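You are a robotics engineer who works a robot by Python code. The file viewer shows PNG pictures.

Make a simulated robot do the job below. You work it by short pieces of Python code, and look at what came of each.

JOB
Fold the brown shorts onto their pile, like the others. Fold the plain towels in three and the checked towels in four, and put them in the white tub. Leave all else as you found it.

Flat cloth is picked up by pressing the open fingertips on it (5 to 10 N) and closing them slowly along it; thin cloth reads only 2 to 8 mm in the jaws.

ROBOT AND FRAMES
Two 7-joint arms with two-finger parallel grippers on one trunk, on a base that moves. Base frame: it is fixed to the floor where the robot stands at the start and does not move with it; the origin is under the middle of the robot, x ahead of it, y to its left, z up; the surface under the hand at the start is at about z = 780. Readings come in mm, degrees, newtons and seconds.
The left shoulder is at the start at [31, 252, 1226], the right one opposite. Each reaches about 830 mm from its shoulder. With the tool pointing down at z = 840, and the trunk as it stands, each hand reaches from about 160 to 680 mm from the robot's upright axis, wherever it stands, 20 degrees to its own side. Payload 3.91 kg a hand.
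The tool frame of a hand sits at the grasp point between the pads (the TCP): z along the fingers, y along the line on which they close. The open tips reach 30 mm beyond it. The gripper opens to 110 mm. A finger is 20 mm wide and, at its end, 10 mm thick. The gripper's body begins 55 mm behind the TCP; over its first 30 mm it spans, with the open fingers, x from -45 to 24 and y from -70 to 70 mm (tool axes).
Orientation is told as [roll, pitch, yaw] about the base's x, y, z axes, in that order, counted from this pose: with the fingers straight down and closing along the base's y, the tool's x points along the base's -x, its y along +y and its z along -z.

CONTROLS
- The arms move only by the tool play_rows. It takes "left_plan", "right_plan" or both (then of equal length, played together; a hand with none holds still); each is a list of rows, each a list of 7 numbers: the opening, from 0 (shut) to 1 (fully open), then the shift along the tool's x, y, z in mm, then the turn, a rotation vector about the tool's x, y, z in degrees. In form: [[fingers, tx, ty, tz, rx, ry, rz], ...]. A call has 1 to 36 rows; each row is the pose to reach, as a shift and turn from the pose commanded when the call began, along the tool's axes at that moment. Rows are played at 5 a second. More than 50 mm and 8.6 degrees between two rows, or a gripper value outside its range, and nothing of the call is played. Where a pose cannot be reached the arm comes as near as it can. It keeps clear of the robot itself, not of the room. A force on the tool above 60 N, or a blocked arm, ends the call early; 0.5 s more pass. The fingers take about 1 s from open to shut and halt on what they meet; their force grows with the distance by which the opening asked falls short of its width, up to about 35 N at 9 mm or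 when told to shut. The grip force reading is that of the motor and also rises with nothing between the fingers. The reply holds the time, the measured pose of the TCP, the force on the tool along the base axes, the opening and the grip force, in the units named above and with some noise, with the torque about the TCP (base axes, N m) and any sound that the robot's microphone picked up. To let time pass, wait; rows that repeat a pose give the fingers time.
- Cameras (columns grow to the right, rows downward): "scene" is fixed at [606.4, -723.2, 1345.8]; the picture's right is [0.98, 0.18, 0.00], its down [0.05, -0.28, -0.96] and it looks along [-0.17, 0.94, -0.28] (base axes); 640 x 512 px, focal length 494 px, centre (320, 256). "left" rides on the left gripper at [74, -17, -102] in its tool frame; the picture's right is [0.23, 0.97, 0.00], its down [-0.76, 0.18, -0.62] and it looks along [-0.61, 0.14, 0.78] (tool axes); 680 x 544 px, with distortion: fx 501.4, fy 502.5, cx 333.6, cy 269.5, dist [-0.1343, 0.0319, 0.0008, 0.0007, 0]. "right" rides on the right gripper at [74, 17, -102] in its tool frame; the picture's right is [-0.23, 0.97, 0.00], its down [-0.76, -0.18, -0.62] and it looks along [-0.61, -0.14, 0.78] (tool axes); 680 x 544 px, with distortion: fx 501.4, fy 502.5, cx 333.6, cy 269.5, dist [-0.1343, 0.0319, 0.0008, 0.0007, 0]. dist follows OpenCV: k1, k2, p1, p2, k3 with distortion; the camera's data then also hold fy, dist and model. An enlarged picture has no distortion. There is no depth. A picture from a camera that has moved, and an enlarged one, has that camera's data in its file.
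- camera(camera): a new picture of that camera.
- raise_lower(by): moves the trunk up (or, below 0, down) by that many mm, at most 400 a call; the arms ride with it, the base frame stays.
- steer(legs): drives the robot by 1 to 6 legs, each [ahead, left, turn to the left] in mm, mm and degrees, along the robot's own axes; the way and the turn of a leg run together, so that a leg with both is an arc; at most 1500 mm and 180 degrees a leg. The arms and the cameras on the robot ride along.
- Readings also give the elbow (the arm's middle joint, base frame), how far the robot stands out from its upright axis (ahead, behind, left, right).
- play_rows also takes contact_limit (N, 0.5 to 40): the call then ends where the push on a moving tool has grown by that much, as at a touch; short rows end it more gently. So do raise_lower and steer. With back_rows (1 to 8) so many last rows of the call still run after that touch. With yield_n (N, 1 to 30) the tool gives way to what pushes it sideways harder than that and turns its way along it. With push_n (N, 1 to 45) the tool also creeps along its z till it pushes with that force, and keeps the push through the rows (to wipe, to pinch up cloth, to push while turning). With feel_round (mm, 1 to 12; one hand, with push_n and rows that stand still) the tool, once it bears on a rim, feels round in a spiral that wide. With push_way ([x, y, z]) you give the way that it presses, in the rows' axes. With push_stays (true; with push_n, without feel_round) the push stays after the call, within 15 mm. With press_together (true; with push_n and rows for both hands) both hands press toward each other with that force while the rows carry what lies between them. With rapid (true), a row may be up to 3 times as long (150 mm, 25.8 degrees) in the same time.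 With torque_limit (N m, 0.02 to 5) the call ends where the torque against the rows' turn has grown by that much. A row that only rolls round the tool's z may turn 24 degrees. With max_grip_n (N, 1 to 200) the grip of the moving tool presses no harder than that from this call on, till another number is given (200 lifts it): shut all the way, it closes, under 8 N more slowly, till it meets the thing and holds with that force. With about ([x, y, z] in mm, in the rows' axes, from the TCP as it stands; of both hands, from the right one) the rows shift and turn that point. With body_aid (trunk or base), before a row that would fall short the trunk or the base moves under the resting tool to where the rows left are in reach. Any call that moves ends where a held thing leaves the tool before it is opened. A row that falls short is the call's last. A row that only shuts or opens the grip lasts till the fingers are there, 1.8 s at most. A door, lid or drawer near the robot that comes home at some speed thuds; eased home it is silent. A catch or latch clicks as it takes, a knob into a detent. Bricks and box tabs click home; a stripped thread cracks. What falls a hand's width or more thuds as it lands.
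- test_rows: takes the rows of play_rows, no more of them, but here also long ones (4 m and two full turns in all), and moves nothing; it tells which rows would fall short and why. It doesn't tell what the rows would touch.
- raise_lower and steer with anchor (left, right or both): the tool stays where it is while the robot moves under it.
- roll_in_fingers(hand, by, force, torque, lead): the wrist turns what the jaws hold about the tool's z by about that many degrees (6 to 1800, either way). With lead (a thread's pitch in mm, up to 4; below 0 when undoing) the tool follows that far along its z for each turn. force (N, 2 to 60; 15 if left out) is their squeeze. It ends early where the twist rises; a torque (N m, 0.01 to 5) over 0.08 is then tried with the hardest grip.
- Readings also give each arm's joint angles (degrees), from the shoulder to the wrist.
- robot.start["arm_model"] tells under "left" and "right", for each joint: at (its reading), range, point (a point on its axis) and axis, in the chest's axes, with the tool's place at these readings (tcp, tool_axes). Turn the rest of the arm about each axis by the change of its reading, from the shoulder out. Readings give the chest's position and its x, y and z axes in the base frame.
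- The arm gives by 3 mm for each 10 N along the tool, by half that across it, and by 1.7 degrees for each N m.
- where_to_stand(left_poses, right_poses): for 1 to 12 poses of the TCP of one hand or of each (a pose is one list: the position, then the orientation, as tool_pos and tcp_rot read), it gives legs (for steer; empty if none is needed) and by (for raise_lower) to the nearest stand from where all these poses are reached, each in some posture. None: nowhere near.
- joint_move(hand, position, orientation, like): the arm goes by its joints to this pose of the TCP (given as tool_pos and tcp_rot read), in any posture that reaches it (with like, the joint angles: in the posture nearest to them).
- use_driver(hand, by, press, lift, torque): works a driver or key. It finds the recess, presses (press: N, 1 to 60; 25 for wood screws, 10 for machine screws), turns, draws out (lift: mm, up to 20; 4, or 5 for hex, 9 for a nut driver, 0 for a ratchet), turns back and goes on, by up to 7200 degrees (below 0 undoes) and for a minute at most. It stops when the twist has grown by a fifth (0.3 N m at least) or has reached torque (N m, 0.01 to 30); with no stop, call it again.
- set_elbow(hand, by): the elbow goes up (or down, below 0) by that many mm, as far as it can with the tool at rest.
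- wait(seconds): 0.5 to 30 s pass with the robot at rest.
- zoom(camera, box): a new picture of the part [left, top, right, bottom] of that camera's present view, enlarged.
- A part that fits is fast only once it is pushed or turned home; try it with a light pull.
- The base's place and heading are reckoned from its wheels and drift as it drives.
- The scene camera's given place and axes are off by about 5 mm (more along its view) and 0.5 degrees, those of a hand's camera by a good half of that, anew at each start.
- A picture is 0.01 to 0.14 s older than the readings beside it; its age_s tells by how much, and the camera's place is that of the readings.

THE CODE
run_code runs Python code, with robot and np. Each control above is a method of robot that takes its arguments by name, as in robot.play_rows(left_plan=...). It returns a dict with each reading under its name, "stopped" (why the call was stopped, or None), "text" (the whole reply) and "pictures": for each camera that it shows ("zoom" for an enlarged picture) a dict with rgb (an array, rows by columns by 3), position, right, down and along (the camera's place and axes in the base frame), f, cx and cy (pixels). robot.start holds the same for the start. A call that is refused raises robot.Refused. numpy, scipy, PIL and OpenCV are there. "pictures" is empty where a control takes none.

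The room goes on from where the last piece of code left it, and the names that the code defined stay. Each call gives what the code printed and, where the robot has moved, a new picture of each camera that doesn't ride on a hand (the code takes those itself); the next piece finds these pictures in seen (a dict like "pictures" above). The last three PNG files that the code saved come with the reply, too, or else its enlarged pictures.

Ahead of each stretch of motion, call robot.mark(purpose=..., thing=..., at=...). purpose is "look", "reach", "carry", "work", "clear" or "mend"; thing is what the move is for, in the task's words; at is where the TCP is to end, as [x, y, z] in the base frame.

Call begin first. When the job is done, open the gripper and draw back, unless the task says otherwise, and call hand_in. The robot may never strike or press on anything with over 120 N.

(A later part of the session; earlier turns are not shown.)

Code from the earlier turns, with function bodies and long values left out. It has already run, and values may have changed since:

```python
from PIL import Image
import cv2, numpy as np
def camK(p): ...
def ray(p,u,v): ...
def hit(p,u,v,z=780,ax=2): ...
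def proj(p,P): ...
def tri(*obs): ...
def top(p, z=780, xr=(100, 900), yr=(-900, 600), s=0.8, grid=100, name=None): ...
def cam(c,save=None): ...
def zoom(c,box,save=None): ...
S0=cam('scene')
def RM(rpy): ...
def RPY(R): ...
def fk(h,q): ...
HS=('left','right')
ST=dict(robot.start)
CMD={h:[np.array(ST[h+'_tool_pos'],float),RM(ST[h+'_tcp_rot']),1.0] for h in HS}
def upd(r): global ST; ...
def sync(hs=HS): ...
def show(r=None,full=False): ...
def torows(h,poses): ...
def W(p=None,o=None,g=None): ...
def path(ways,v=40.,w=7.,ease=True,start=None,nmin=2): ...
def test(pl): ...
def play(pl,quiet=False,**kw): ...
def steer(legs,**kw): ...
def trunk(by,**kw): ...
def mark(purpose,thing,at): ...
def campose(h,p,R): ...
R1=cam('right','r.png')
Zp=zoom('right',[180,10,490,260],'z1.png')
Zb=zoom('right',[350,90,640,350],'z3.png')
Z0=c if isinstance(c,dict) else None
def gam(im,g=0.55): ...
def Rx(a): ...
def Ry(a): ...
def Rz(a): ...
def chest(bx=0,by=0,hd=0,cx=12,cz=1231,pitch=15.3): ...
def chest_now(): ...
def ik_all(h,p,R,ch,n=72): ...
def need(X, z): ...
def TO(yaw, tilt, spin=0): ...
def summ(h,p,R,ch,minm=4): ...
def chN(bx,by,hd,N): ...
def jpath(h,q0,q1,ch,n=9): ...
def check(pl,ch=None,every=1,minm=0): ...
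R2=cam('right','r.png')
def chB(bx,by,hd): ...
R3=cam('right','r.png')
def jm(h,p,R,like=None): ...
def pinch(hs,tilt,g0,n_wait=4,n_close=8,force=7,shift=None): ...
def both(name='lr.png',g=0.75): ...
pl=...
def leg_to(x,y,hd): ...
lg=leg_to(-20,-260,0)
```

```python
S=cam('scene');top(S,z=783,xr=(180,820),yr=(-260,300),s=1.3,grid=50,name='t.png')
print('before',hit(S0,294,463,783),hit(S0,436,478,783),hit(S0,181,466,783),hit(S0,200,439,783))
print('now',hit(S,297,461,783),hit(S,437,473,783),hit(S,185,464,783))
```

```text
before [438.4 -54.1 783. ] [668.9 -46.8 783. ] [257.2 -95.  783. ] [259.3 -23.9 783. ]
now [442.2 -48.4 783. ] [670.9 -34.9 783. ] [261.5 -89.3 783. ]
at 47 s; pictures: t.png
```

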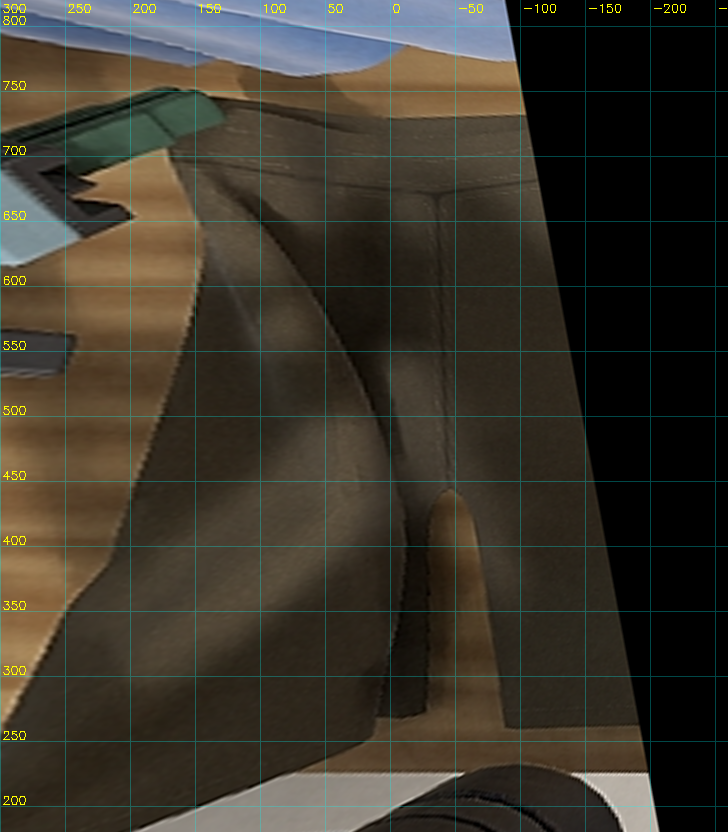

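```python
Rl=Rx(np.radians(12))@TO(-5,38)
pl=path({'left':[W([695,-35,922],TO(-8,38)),W([699,-110,885],TO(-8,38)),W([701,-163,826],Rl)],
         'right':[W([297,-55,1020],TO(90,32)),W([288,-215,940],TO(90,28)),W([285,-338,830],TO(90,24))]},v=28)
check(pl,every=2);r=test(pl)
if 'every row' in r['text']:
    play(pl);L7,R9=both()
```

```text
left outermost elbow y / joint margin: 181/56 170/57 155/57 139/55 122/51 105/48 82/44 51/39 30/35 30/35
right outermost elbow y / joint margin: -409/10 -444/16 -486/23 -530/23 -575/16 -620/10 -663/6 -703/5 -723/5 -723/5
TEST 17 rows: every row is in reach
stopped: None
L [699.1, -165.9, 826.4] [14.5, -35.8, -13.9] F [-5.9, -3.0, 0.1] w 5.1 g 35.4 q [100, 12, -84, 62, 37, -67, 50] el [366, 29, 1018]
R [286.2, -338.4, 830.3] [-0.4, -24.4, 90.1] F [6.1, 4.6, 0.2] w 4.4 g 12.1 q [100, 44, -98, 139, 62, -62, 8] el [295, -724, 1034]
t 50.6 base [-18.2, -263.0, 0.0] chest [31.9, -261.7, 1128.8] pitch 28.3 out [740.0, 300.0, 360.0, 530.0] trunk [-384.0, 130.0]
at 51 s; pictures: scene, lr.png
```

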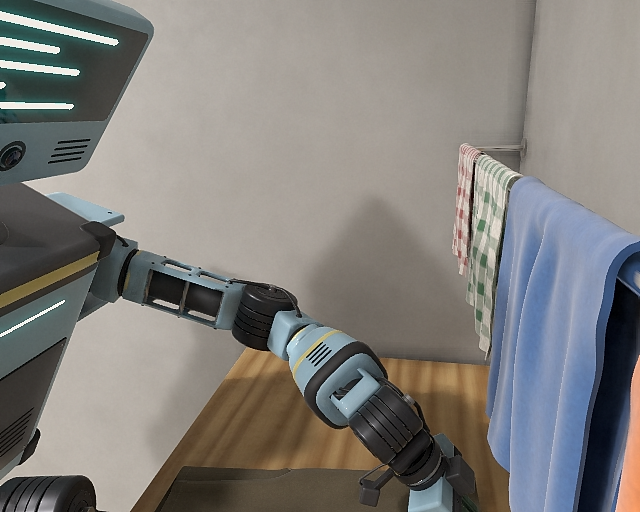

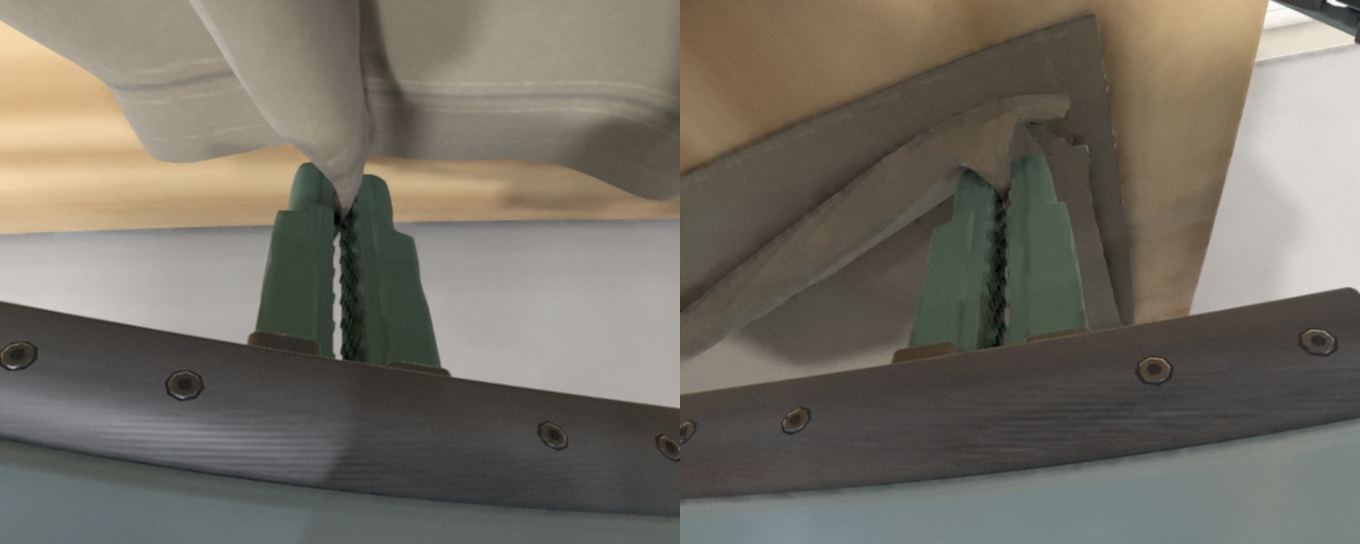

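```python
print('lower hem corner',hit(R9,413,14,783),'lower hem',hit(R9,453,320,783),'top hem',hit(R9,437,325,788),hit(R9,408,148,790),'top corner',tri((R9,388,97),(R9,388,97.01))[0] if 0 else hit(R9,388,97,805))
print('lower outer',hit(R9,0,175,783))
print('lower waist corner',hit(L7,165,161,790),hit(L7,118,88,783),'top edge',hit(L7,400,157,788),hit(L7,560,165,788),hit(L7,675,198,800))
S=cam('scene');print([hit(S,*uv,785) for uv in[(181,467),(277,469),(290,469),(360,470)]])
a=zoom('right',[60,0,480,340],'z1.png');b=zoom('scene',[130,400,500,512],'z2.png')
```

```text
lower hem corner [ 257.  -365.4  783. ] lower hem [ 247.7 -142.2  783. ] top hem [ 258.5 -151.8  788. ] [ 263.1 -322.9  790. ] top corner [ 267.1 -360.7  805. ]
lower outer [ 396.4 -346.8  783. ]
lower waist corner [ 720.7 -213.7  790. ] [ 691.3 -219.6  783. ] top edge [ 726.3 -138.3  788. ] [733.1 -76.1 788. ] [736.6 -25.7 800. ]
[array([259.5, -99.5, 785. ]), array([415.1, -75.4, 785. ]), array([435.9, -71.5, 785. ]), array([548.2, -53.1, 785. ])]
at 51 s; pictures: z1.png, z2.png
```

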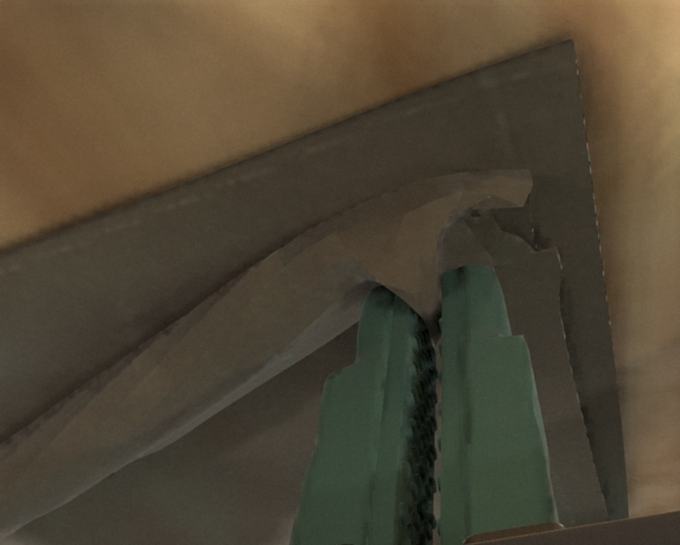

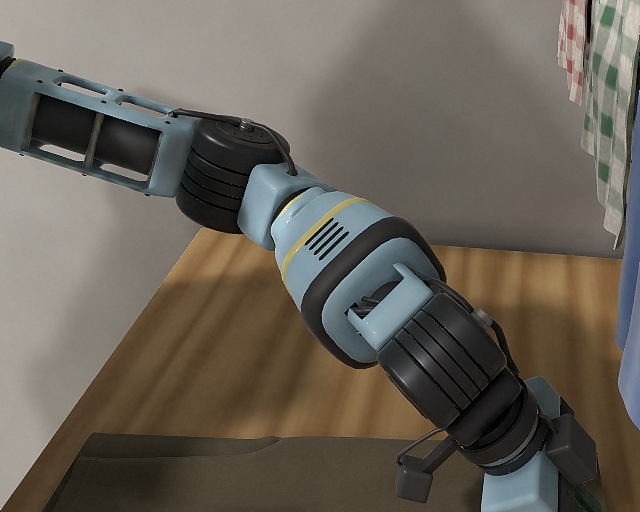

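```python
mark('clear','brown shorts',[690,-190,880])
sync()
pL=CMD['left'][0];pR=CMD['right'][0]
pl=path({'left':[W(pL+[-3,-6,0],None,0.2),W(pL+[-3,-22,4],None,0.45),W(pL+[-15,-35,45],None,0.5)],
         'right':[W(pR+[0,0,0],None,0.2),W(pR+[0,-4,4],None,0.45),W(pR+[25,-10,45],None,0.5)]},v=14,ease=False)
print(len(pl['left']))
play(pl);L8,R10=both()
```

```text
7
stopped: None
L [685.7, -198.2, 870.8] [14.7, -36.2, -13.9] F [0.0, -0.8, -0.5] w 54.1 g 0.1 q [102, 10, -82, 66, 37, -74, 52] el [372, 18, 1034]
R [309.6, -347.5, 875.4] [0.1, -24.2, 90.1] F [-0.1, 0.5, -0.4] w 54.4 g 0.1 q [106, 46, -93, 138, 74, -64, 3] el [295, -734, 1065]
t 53.6 base [-18.2, -263.0, 0.0] chest [31.9, -261.8, 1128.8] pitch 28.3 out [730.0, 300.0, 350.0, 530.0] trunk [-384.0, 131.0]
at 54 s; pictures: scene, lr.png
```

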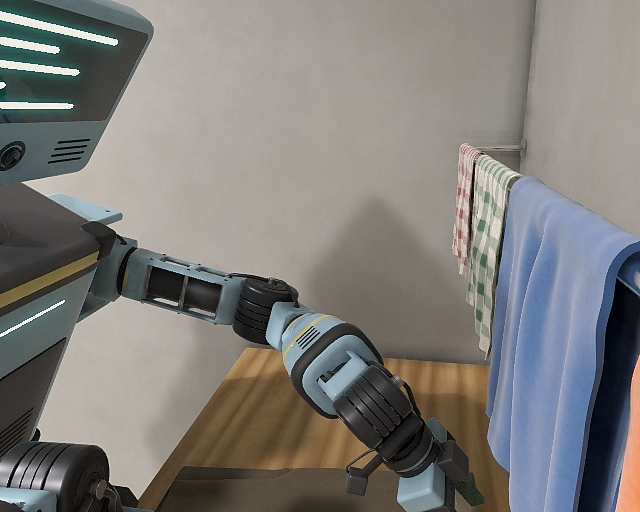

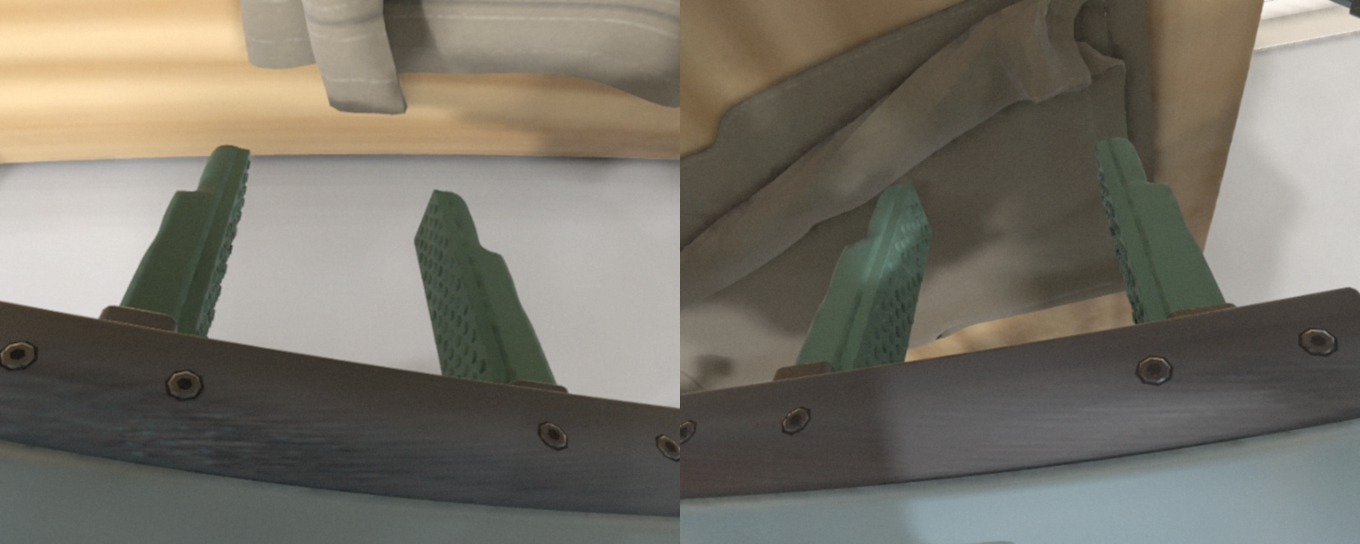

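```python
mark('look','brown shorts',[450,-370,1060])
pl=path({'right':[W([450,-370,1060],TO(95,3),0.9)]})
check(pl,every=2);r=test(pl)
if 'every row' in r['text']:
    play(pl);R11=cam('right');Image.fromarray(gam(R11['rgb'],.7)).save('r.png')
    Image.fromarray(gam(top(R11,z=788,xr=(200,780),yr=(-450,50),s=1.6,grid=50),.7)).save('t.png')
```

```text
right outermost elbow y / joint margin: -732/7 -717/14 -695/25 -669/28 -663/25
TEST 8 rows: every row is in reach
stopped: None
L [685.5, -198.2, 870.6] [14.8, -36.1, -13.9] F [0.4, -0.8, -0.5] w 54.1 g 0.0 q [102, 10, -82, 66, 37, -74, 52] el [371, 17, 1034]
R [450.0, -368.2, 1058.9] [0.3, -2.6, 95.1] F [0.3, 0.5, -0.2] w 99.3 g 0.0 q [132, 31, -85, 103, 106, -96, -21] el [341, -660, 1194]
t 55.7 base [-18.2, -263.0, 0.0] chest [31.8, -261.8, 1130.1] pitch 28.2 out [730.0, 300.0, 350.0, 460.0] trunk [-384.0, 131.0]
at 56 s; pictures: scene, r.png, t.png
```

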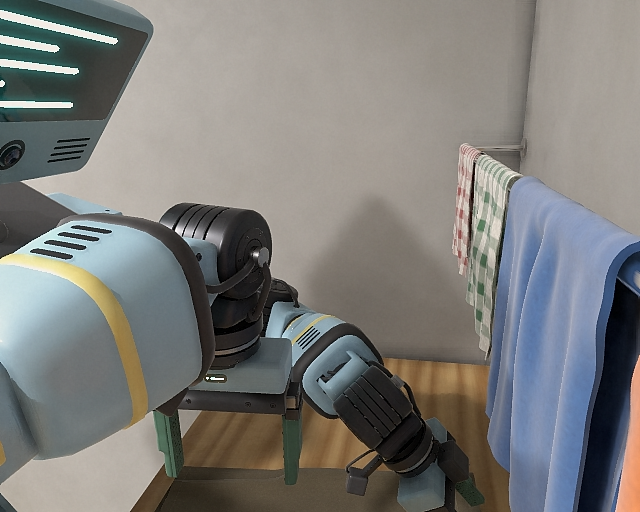

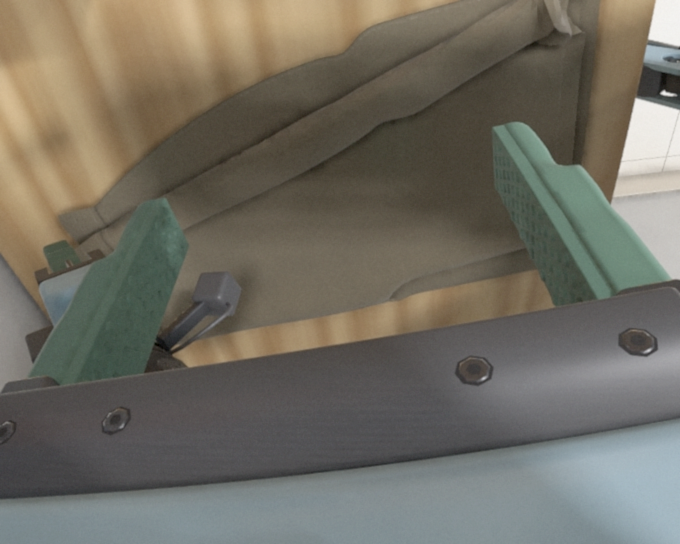

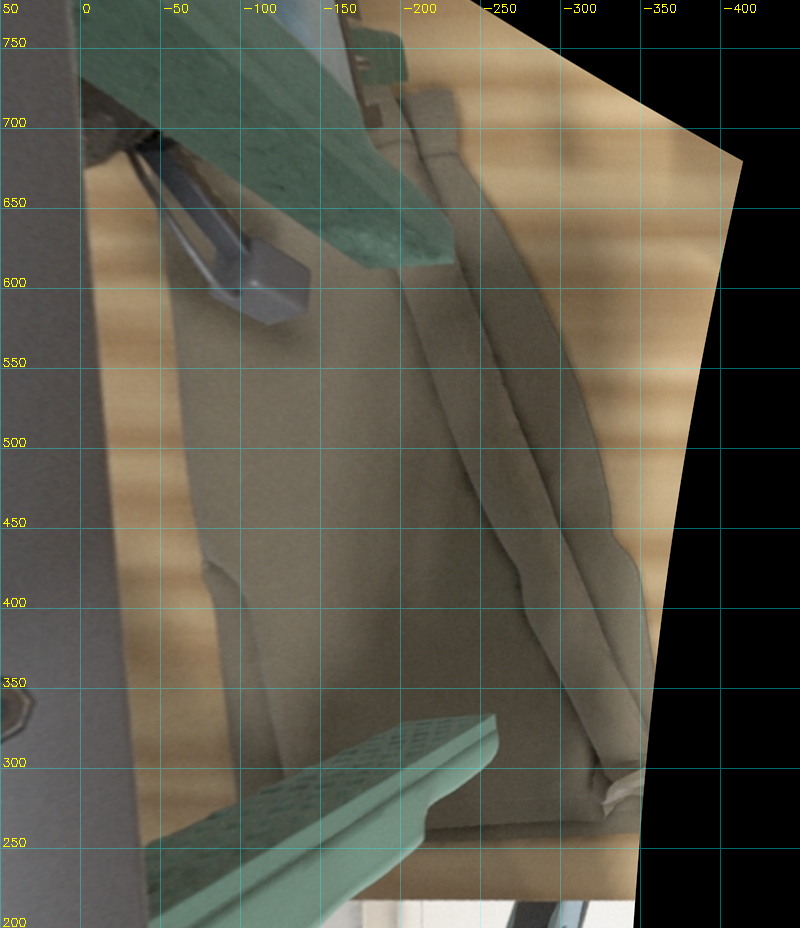

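```python
def crop(p,box,f=3,g=.7):
    l,t,r,b=box;return gam(cv2.resize(p['rgb'][t:b,l:r],None,fx=f,fy=f,interpolation=cv2.INTER_CUBIC),g)
Image.fromarray(crop(R10,(0,0,480,330),2)).save('z1.png')
Za=zoom('right',[280,0,620,200]);Image.fromarray(gam(Za['rgb'],.7)).save('z2.png')
Zc=zoom('left',[220,0,460,160]);Image.fromarray(gam(Zc['rgb'],.8)).save('z3.png')
```

```text
at 56 s; pictures: z1.png, z2.png, z3.png
```

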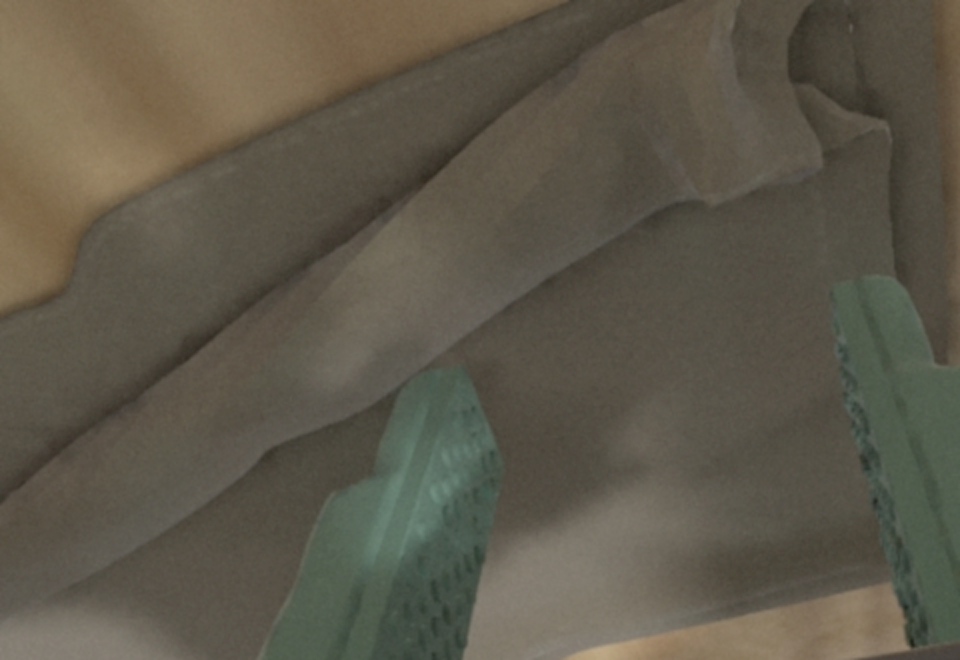

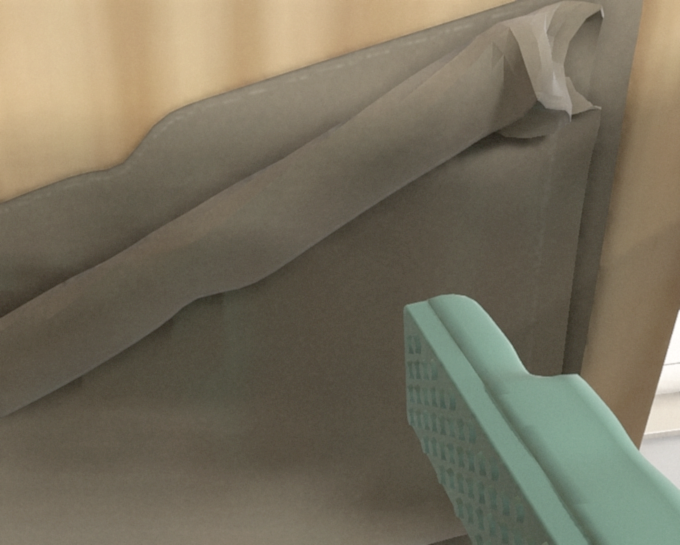

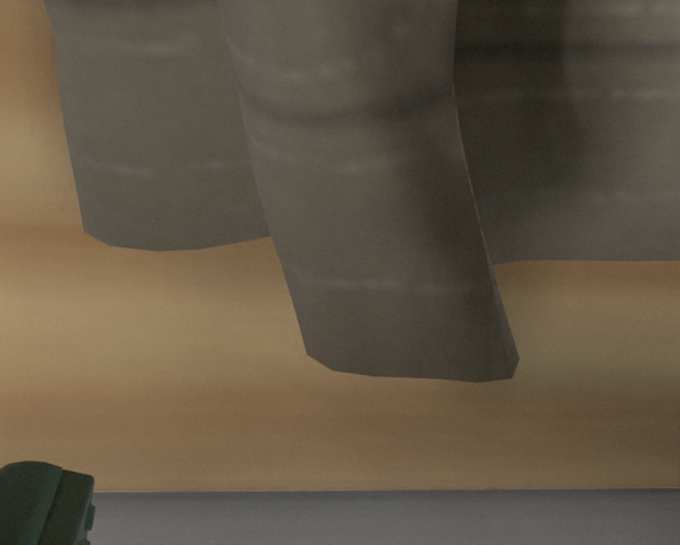

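```python
print('notch free edge',tri((R10,135,226),(Za,193,300)))
print('lower notch',tri((R10,36,145),(Za,122,165)))
print('lower notch2',tri((R10,47,112),(Za,163,120)))
print('hem top',tri((R10,444,62),(Za,600,108)))
print('waist tip',tri((L8,404,113),(Zc,516,372)),hit(Zc,516,372,800),hit(Zc,307,355,800),hit(Zc,84,233,785))
for uv in[(0,415),(100,367),(193,300),(260,282),(400,192),(490,135)]: print(hit(Za,*uv,795))
for uv in[(0,318),(100,265),(250,175),(400,85),(500,25)]: print('  fold',hit(Za,*uv,790))
```

```text
notch free edge (array([ 421.3, -276.2,  797.3]), [2.6, 2.6])
lower notch (array([ 443.8, -327. ,  779.5]), [3.0, 3.0])
lower notch2 (array([ 426.5, -341.1,  779.1]), [2.7, 2.7])
hem top (array([ 267.8, -327.6,  793.2]), [2.0, 2.0])
waist tip (array([ 515.7, -226. ,  933. ]), [0.0, 0.0]) [ 740.1 -159.3  800. ] [ 735.  -190.8  800. ] [ 728.6 -221.1  785. ]
[ 513.  -235.6  795. ]
[ 465.1 -252.7  795. ]
[ 422.8 -277.4  795. ]
[ 395.1 -281.1  795. ]
[ 340.8 -309.4  795. ]
[ 309.2 -325.5  795. ]
  fold [ 504. -279.  790.]
  fold [ 458.9 -295.6  790. ]
  fold [ 397.  -322.3  790. ]
  fold [ 342. -346.  790.]
  fold [ 308.7 -360.4  790. ]
at 56 s; pictures: none, as the robot has not moved
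```

```python
mark('mend','turned edge of the brown shorts',[423,-355,819])
n=np.array([0.365,-0.93,0])
sL=np.array([622,-163,819.]);sR=np.array([386,-258,819.])
RL=TO(0,36);RR=TO(108,0)
pl=path({'left':[W(sL+[10,0,35],RL,0.1),W(sL,RL,0)],'right':[W(sR+[5,-5,50],RR,0.9),W(sR,RR,0.9)]},v=35)
plb=path({'left':[W(sL+n*100)],'right':[W(sR+n*102)]},v=12,start={h:pl[h][-1] for h in HS})
al={h:pl[h]+plb[h] for h in HS}
check(al,every=3);r=test(al)
if 'every row' in r['text']:
    play(pl)
    if abs(ST['left_force'][2])<3 and abs(ST['right_force'][2])<3:
        play(plb)
    L9,R12=both()
```

```text
left outermost elbow y / joint margin: 25/34 68/42 94/46 97/47 74/43 41/37 6/31 -9/28
right outermost elbow y / joint margin: -656/25 -610/32 -575/36 -565/35 -586/37 -614/36 -640/35 -650/35
TEST 21 rows: every row is in reach
stopped: None
L [623.3, -160.5, 818.4] [0.3, -36.1, 0.0] F [0.6, -0.1, -0.7] w 0.0 g 27.3 q [93, 23, -79, 86, 34, -73, 67] el [339, 94, 991]
R [384.0, -257.9, 817.1] [0.7, 0.0, 107.9] F [-0.1, 0.5, 0.0] w 99.3 g 0.1 q [111, 13, -102, 105, 80, -79, -14] el [377, -558, 1074]
t 58.2 base [-18.1, -263.0, 0.0] chest [31.8, -261.9, 1129.9] pitch 28.2 out [670.0, 300.0, 430.0, 350.0] trunk [-384.0, 131.0]
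stopped: None
L [660.3, -253.1, 819.0] [0.4, -36.3, 0.0] F [0.5, -0.6, -0.7] w 0.0 g 26.8 q [96, 5, -80, 64, 34, -70, 64] el [361, -10, 998]
R [422.0, -352.4, 817.9] [0.6, 0.3, 108.0] F [0.2, 0.8, -0.3] w 99.3 g 0.0 q [113, 28, -103, 108, 81, -77, -26] el [356, -642, 1084]
t 60.8 base [-18.1, -263.0, 0.0] chest [31.8, -261.8, 1130.0] pitch 28.2 out [700.0, 300.0, 320.0, 440.0] trunk [-384.0, 131.0]
at 61 s; pictures: scene, lr.png
```

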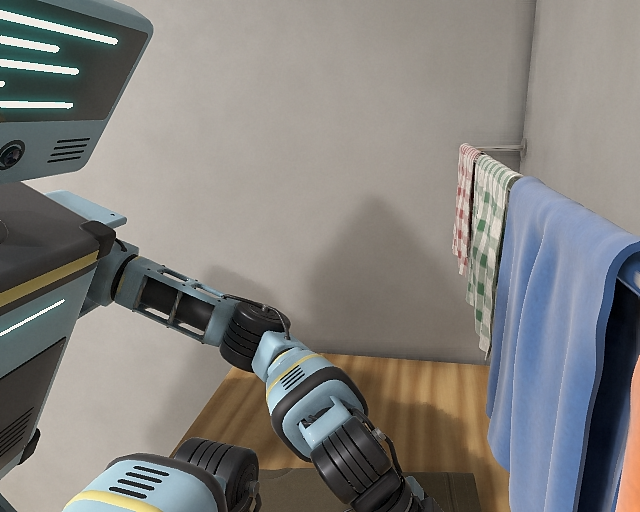

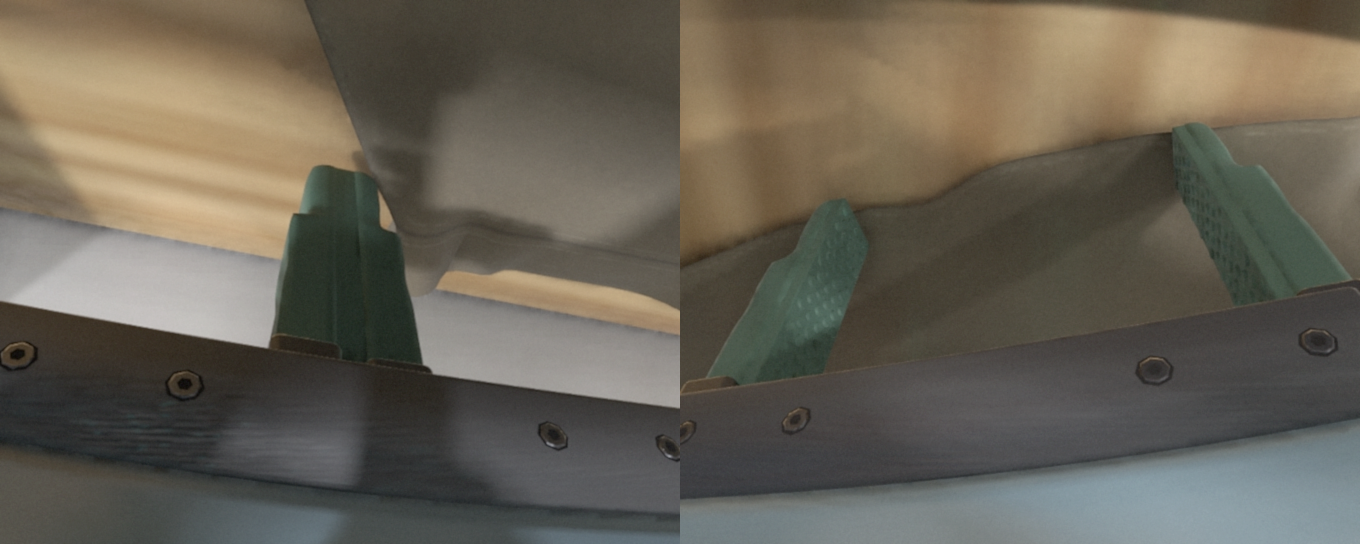

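```python
mark('reach','brown shorts',[455,-100,830])
pl=path({'left':[W([640,-235,870],TO(-15,34),0.2),W([465,-70,930],TO(-90,12),0.6)],'right':[W([424,-362,880],TO(104,0),0.9),W([420,-400,1030],TO(92,0),0.9)]},v=40)
check(pl,every=3);r=test(pl)
if 'every row' in r['text']:
    play(pl);L10,R13=both()
    Image.fromarray(np.hstack([gam(top(L10,z=785,xr=(200,780),yr=(-450,0),s=1.4,grid=50),.7),gam(top(R13,z=785,xr=(200,780),yr=(-450,0),s=1.4,grid=50),.7)])).save('t.png')
```

```text
left outermost elbow y / joint margin: 3/30 67/41 118/51 161/46 198/39 223/34 223/34
right outermost elbow y / joint margin: -652/34 -664/31 -673/30 -680/28 -686/27 -691/27 -691/27
TEST 16 rows: every row is in reach
stopped: None
L [465.4, -68.2, 928.9] [0.5, -11.7, -90.1] F [1.0, -1.4, -1.4] w 66.0 g 0.0 q [107, 49, -77, 110, 90, -87, -29] el [288, 221, 1080]
R [419.8, -398.4, 1029.5] [0.5, 0.2, 92.2] F [0.1, 0.5, 0.1] w 99.3 g 0.1 q [133, 37, -90, 113, 105, -94, -15] el [324, -690, 1192]
t 64.5 base [-18.2, -263.0, 0.0] chest [31.8, -261.7, 1129.6] pitch 28.2 out [540.0, 300.0, 560.0, 480.0] trunk [-384.0, 131.0]
at 64 s; pictures: scene, lr.png, t.png
```

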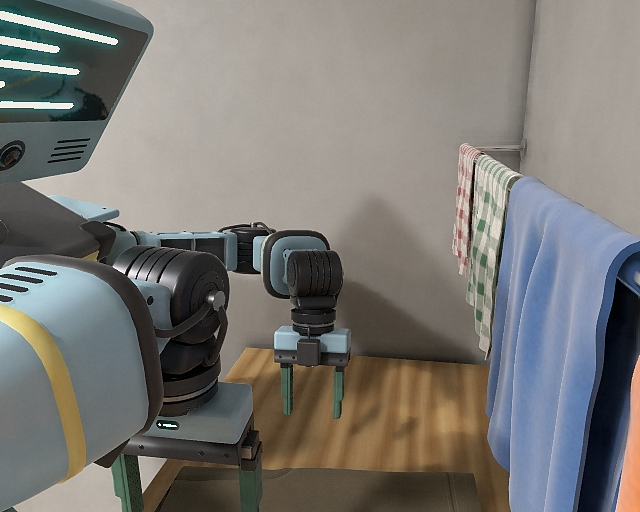

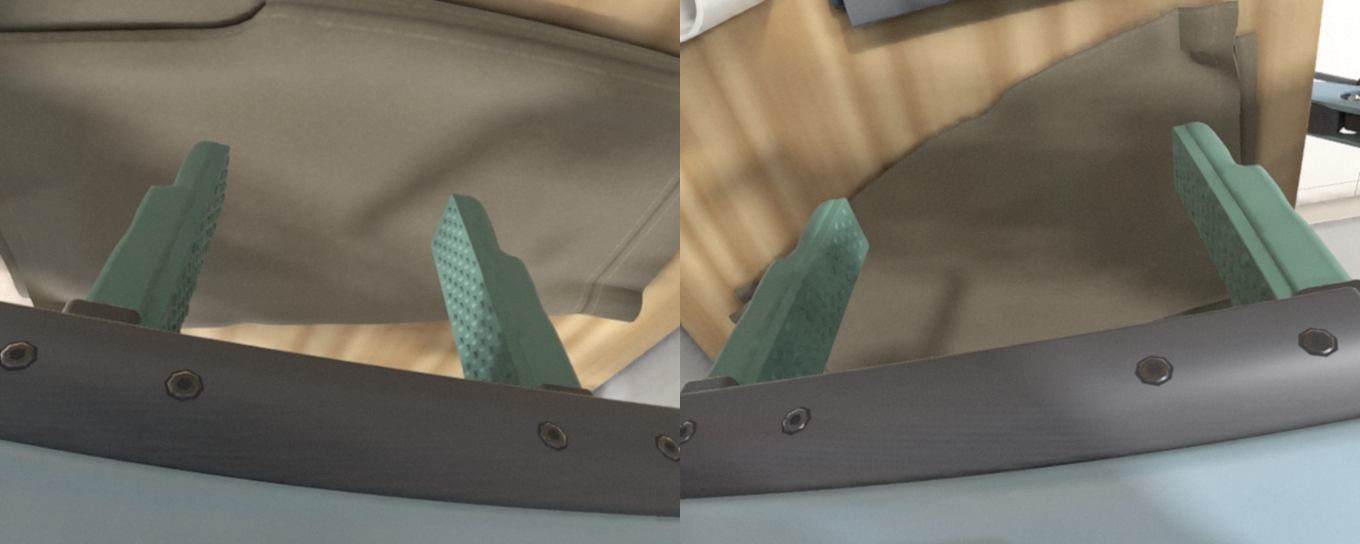

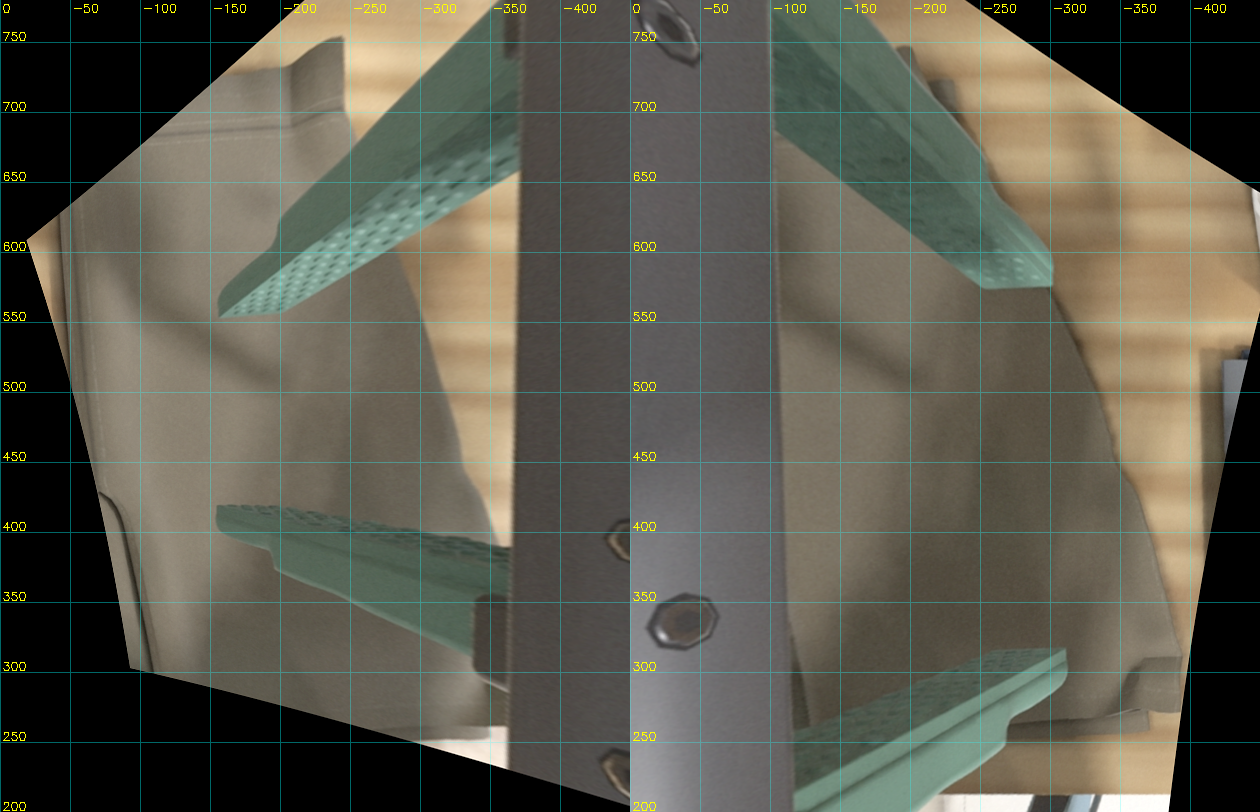

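```python
Za=zoom('right',[450,0,610,128]);Image.fromarray(gam(Za['rgb'],.65)).save('z1.png')
Zb_=zoom('right',[100,0,300,100]);Image.fromarray(gam(Zb_['rgb'],.65)).save('z2.png')
Zc=zoom('left',[540,200,680,340]);Image.fromarray(gam(Zc['rgb'],.8)).save('z3.png')
print('pile far-left',tri((R13,173,26),(Zp,611,197)),tri((R13,173,26),(R3,379,128)))
```

```text
pile far-left (array([ 526.7, -421.6,  769.2]), [0.9, 0.9]) (array([ 519.2, -424. ,  787. ]), [2.4, 2.4])
at 64 s; pictures: z1.png, z2.png, z3.png
```

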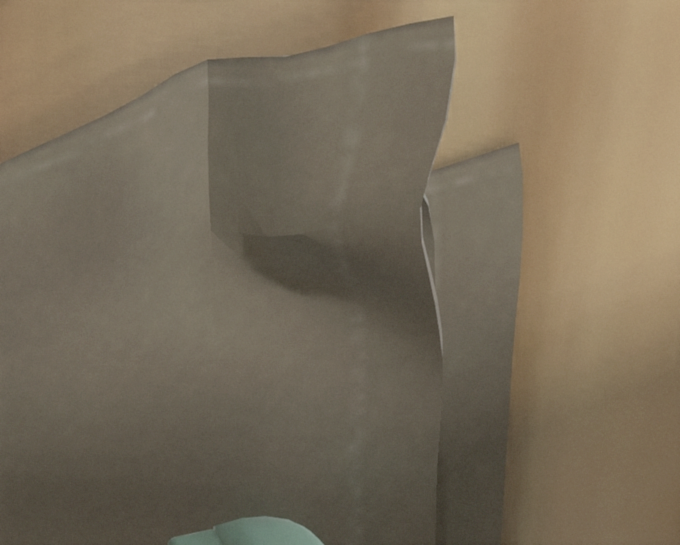

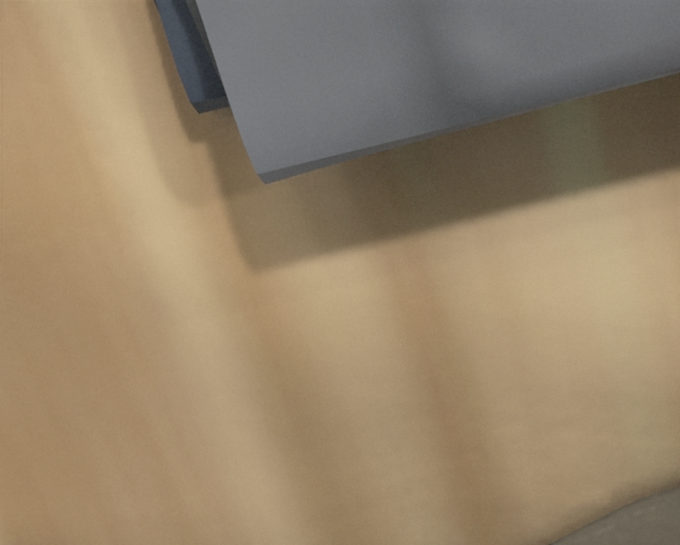

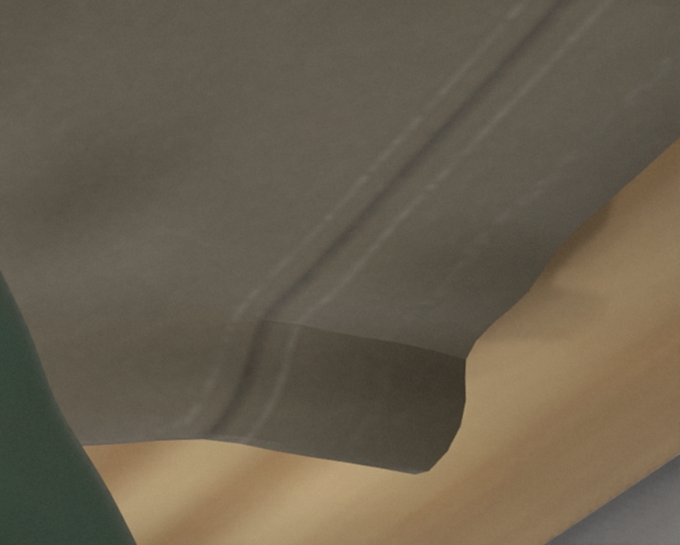

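```python
for z in (795,805,815):
    print(z,'R1',[hit(Zp,*uv,z)[:2].round().tolist() for uv in[(611,197),(163,35),(60,438),(465,451),(325,522)]],'R3',[hit(R3,*uv,z)[:2].round().tolist() for uv in[(379,128),(42,167),(273,238)]],'R13',hit(Zb_,265,183,z)[:2].round(),'R0',[hit(Z0,*uv,z)[:2].round().tolist() for uv in[(240,272),(98,31),(99,300)]])
print('R1-R2',tri((Zp,465,451),(R2,431,145)),tri((Zp,60,438),(R2,219,137)),tri((Zb,85,415),(R2,408,241)),tri((R1,145,346),(R2,152,308)))
S=cam('scene');print([hit(S,*uv,786).round() for uv in[(181,467),(290,469),(360,470),(474,473),(480,511)]])
def chT(bx,by,hd,N):
    f=N/95;return chest(bx,by,hd,12.5+40.5*f,1231-101.4*f,15.3+12.9*f)
for N,bx,by,hd in[(95,-18,-263,0),(0,-18,-263,0),(0,-18,-290,0),(0,-18,-260,-10),(40,-18,-260,-10)]:
    ch=chT(bx,by,hd,N);print(N,bx,by,hd)
    for P,t in[([525,-440,1085],40),([400,-440,970],35),([275,-440,845],30),([225,-440,845],30)]:
        print('  L',summ('left',P,TO(-90,t),ch)[:75],'| R',summ('right',np.array(P)+[0,-215,0],TO(90,15),ch)[:85])
```

```text
795 R1 [[515.0, -415.0], [249.0, -427.0], [252.0, -698.0], [516.0, -607.0], [448.0, -702.0]] R3 [[514.0, -421.0], [249.0, -704.0], [514.0, -609.0]] R13 [ 518. -423.] R0 [[524.0, -424.0], [254.0, -435.0], [521.0, -614.0]]
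805 R1 [[511.0, -412.0], [250.0, -424.0], [252.0, -691.0], [512.0, -601.0], [445.0, -694.0]] R3 [[511.0, -418.0], [252.0, -695.0], [511.0, -602.0]] R13 [ 515. -425.] R0 [[519.0, -418.0], [253.0, -430.0], [517.0, -605.0]]
815 R1 [[507.0, -409.0], [250.0, -421.0], [253.0, -683.0], [508.0, -595.0], [442.0, -687.0]] R3 [[507.0, -415.0], [254.0, -686.0], [508.0, -595.0]] R13 [ 512. -426.] R0 [[515.0, -413.0], [253.0, -424.0], [512.0, -597.0]]
R1-R2 (array([ 518.1, -612.8,  785.2]), [1.9, 1.9]) (array([ 251.3, -701.2,  791. ]), [0.8, 0.8]) (array([ 586.3, -804.4,  730.2]), [2.5, 2.5]) (array([  210. , -1131.5,   723.8]), [0.5, 0.5])
[array([ 260., -101.,  786.]), array([436., -73., 786.]), array([548., -54., 786.]), array([729., -28., 786.]), array([ 729., -107.,  786.])]
95 -18 -263 0
  L n=32 d=574 ely[-127,-50] elz[1054,1308] best q=[131, -2, -89, 64, 119, -59, | R n=48 d=530 ely[-785,-446] elz[1139,1346] best q=[-26, 123, 62, 80, 122, -91, -70] el=
  L n=25 d=472 ely[-135,-23] elz[920,1331] best q=[117, 3, -88, 96, 87, -57, 4] | R n=32 d=397 ely[-841,-432] elz[1022,1351] best q=[9, 114, 10, 115, 122, -65, -68] el=[
  L n=25 d=416 ely[-125,-48] elz[861,1212] best q=[93, -1, -91, 110, 56, -70, 2 | R n=48 d=306 ely[-847,-441] elz[916,1321] best q=[138, -10, 127, 134, -90, -66, 154] el
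  L n=25 d=392 ely[-140,-63] elz[862,1203] best q=[83, -4, -89, 116, 47, -80, 2 | R -- d=272
0 -18 -263 0
  L n=31 d=596 ely[-126,-69] elz[1121,1329] best q=[104, -5, -87, 55, 110, -58, | R n=50 d=547 ely[-773,-456] elz[1161,1384] best q=[125, 54, -115, 74, 118, -81, -75] el
  L n=31 d=511 ely[-133,-30] elz[985,1341] best q=[88, 2, -87, 85, 78, -56, -9] | R n=37 d=436 ely[-830,-442] elz[1046,1389] best q=[105, 75, -102, 105, 100, -71, -63] e
  L n=30 d=476 ely[-134,-36] elz[918,1224] best q=[65, 1, -89, 95, 48, -63, 3]  | R n=46 d=378 ely[-845,-435] elz[944,1336] best q=[-38, 118, -1, 119, 99, -21, -61] el=[
  L n=30 d=450 ely[-139,-38] elz[908,1218] best q=[62, 1, -92, 102, 41, -67, 10 | R n=48 d=345 ely[-849,-441] elz[951,1335] best q=[-37, 129, -16, 126, 77, -4, -37] el=[
0 -18 -290 0
  L n=35 d=583 ely[-155,-66] elz[1097,1345] best q=[106, 0, -90, 61, 113, -57,  | R n=46 d=538 ely[-795,-462] elz[1152,1393] best q=[123, 53, -111, 77, 116, -81, -70] el
  L n=31 d=495 ely[-156,-29] elz[972,1341] best q=[90, 7, -89, 90, 79, -55, -8] | R n=34 d=425 ely[-853,-469] elz[1036,1388] best q=[99, 74, -95, 108, 98, -72, -58] el=[
  L n=34 d=457 ely[-162,-36] elz[911,1253] best q=[66, 5, -90, 100, 49, -63, 4] | R n=42 d=365 ely[-869,-459] elz[936,1328] best q=[-42, 119, 4, 122, 89, -23, -48] el=[1
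  L n=31 d=431 ely[-151,-38] elz[902,1227] best q=[63, 5, -93, 107, 42, -66, 11 | R n=42 d=331 ely[-875,-464] elz[943,1332] best q=[-40, 129, -11, 129, 49, -8, -6] el=[2
0 -18 -260 -10
  L n=37 d=556 ely[-162,-40] elz[1068,1366] best q=[105, 11, -89, 71, 105, -54, | R n=42 d=589 ely[-735,-492] elz[1169,1351] best q=[118, 36, -109, 58, 120, -84, -81] el
  L n=27 d=475 ely[-151,-23] elz[961,1342] best q=[92, 14, -91, 95, 75, -52, 3] | R n=32 d=476 ely[-813,-483] elz[1040,1341] best q=[105, 59, -102, 95, 103, -71, -67] el
  L n=34 d=449 ely[-181,-38] elz[908,1261] best q=[67, 9, -91, 102, 45, -62, 15 | R n=36 d=410 ely[-837,-491] elz[945,1317] best q=[84, 72, -101, 111, 86, -56, -62] el=[
  L n=35 d=427 ely[-194,-42] elz[901,1253] best q=[64, 8, -93, 108, 38, -67, 21 | R n=38 d=375 ely[-844,-495] elz[946,1324] best q=[83, 79, -103, 120, 81, -54, -60] el=[
40 -18 -260 -10
  L n=38 d=543 ely[-173,-34] elz[1037,1351] best q=[118, 13, -93, 75, 111, -53, | R n=34 d=578 ely[-748,-496] elz[1158,1337] best q=[130, 38, -111, 63, -58, 86, 102] el=
  L n=27 d=454 ely[-168,-22] elz[926,1347] best q=[100, 15, -88, 101, 76, -57,  | R n=34 d=456 ely[-824,-492] elz[1034,1342] best q=[120, 61, -107, 101, 106, -74, -65] e
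  L n=37 d=419 ely[-195,-44] elz[866,1270] best q=[75, 9, -88, 109, 46, -69, 19 | R n=36 d=377 ely[-846,-507] elz[929,1316] best q=[-39, 118, 20, 119, 100, -38, -62] el=
  L n=33 d=397 ely[-190,-54] elz[860,1243] best q=[71, 7, -90, 114, 39, -74, 25 | R n=36 d=340 ely[-850,-489] elz[932,1324] best q=[-27, 128, -2, 127, 102, -21, -62] el=
at 64 s; pictures: none, as the robot has not moved
```

```python
mark('reach','brown shorts',[459,-87,813])
pl=path({'left':[W([460,-80,870],TO(-87,20),0.62),W([459,-87,823],TO(-87,22),0.62)],'right':[W([465,-320,880],TO(93,20),0.62),W([470,-306,823],TO(93,22),0.62)]},v=35)
r=test(pl)
if 'every row' in r['text']:
    play(pl,quiet=True)
    mark('work','brown shorts',[459,-87,813])
    pinch(['left','right'],22,0.62,n_wait=3,n_close=9)
    L11,R14=both()
```

```text
TEST 9 rows: every row is in reach
stopped: None
L [460.4, -85.1, 813.1] [0.7, -22.3, -87.1] F [1.0, -2.6, 8.3] w 7.8 g 29.8 q [92, 50, -79, 108, 83, -66, -33] el [264, 227, 1020]
R [468.2, -305.6, 815.6] [0.2, -21.9, 93.0] F [-0.5, 1.7, 5.6] w 9.2 g 34.8 q [105, 29, -95, 98, 87, -61, -26] el [346, -651, 1048]
t 71.8 base [-18.2, -263.0, 0.0] chest [31.1, -262.1, 1129.2] pitch 28.2 out [550.0, 300.0, 560.0, 450.0] trunk [-384.0, 131.0]
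at 72 s; pictures: scene, lr.png
```

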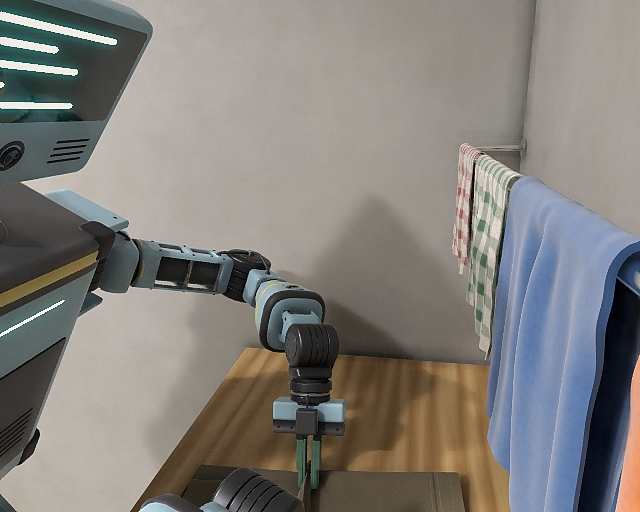

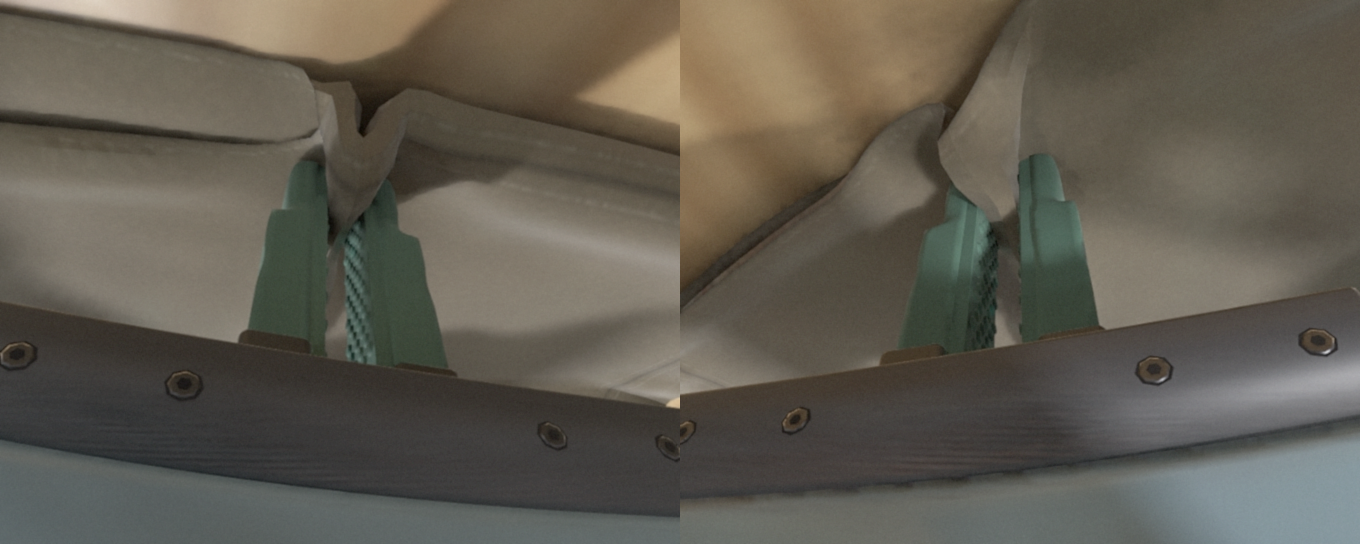

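```python
mark('carry','brown shorts',[275,-448,850])
pl=path({'left':[W([461,-86,930],TO(-87,24)),W([465,-110,1085],TO(-89,28))],'right':[W([469,-305,930],TO(93,21)),W([468,-329,1085],TO(91,20))]},v=32)
r=test(pl)
if 'every row' in r['text']:
    play(pl);L12,R15=both()
```

```text
TEST 11 rows: every row is in reach
!! off left 5.4 0.7
stopped: None
L [467.4, -112.1, 1080.7] [-0.4, -27.4, -88.7] F [1.3, -1.2, -3.2] w 7.8 g 30.3 q [116, 45, -65, 105, 108, -89, -25] el [304, 207, 1125]
R [469.2, -327.4, 1082.0] [0.2, -19.5, 91.2] F [0.5, 0.6, -1.1] w 9.2 g 34.9 q [129, 31, -80, 99, 109, -86, -20] el [343, -661, 1181]
t 74.6 base [-18.2, -263.0, 0.0] chest [31.8, -261.9, 1130.1] pitch 28.2 out [550.0, 300.0, 540.0, 460.0] trunk [-384.0, 131.0]
at 75 s; pictures: scene, lr.png
```

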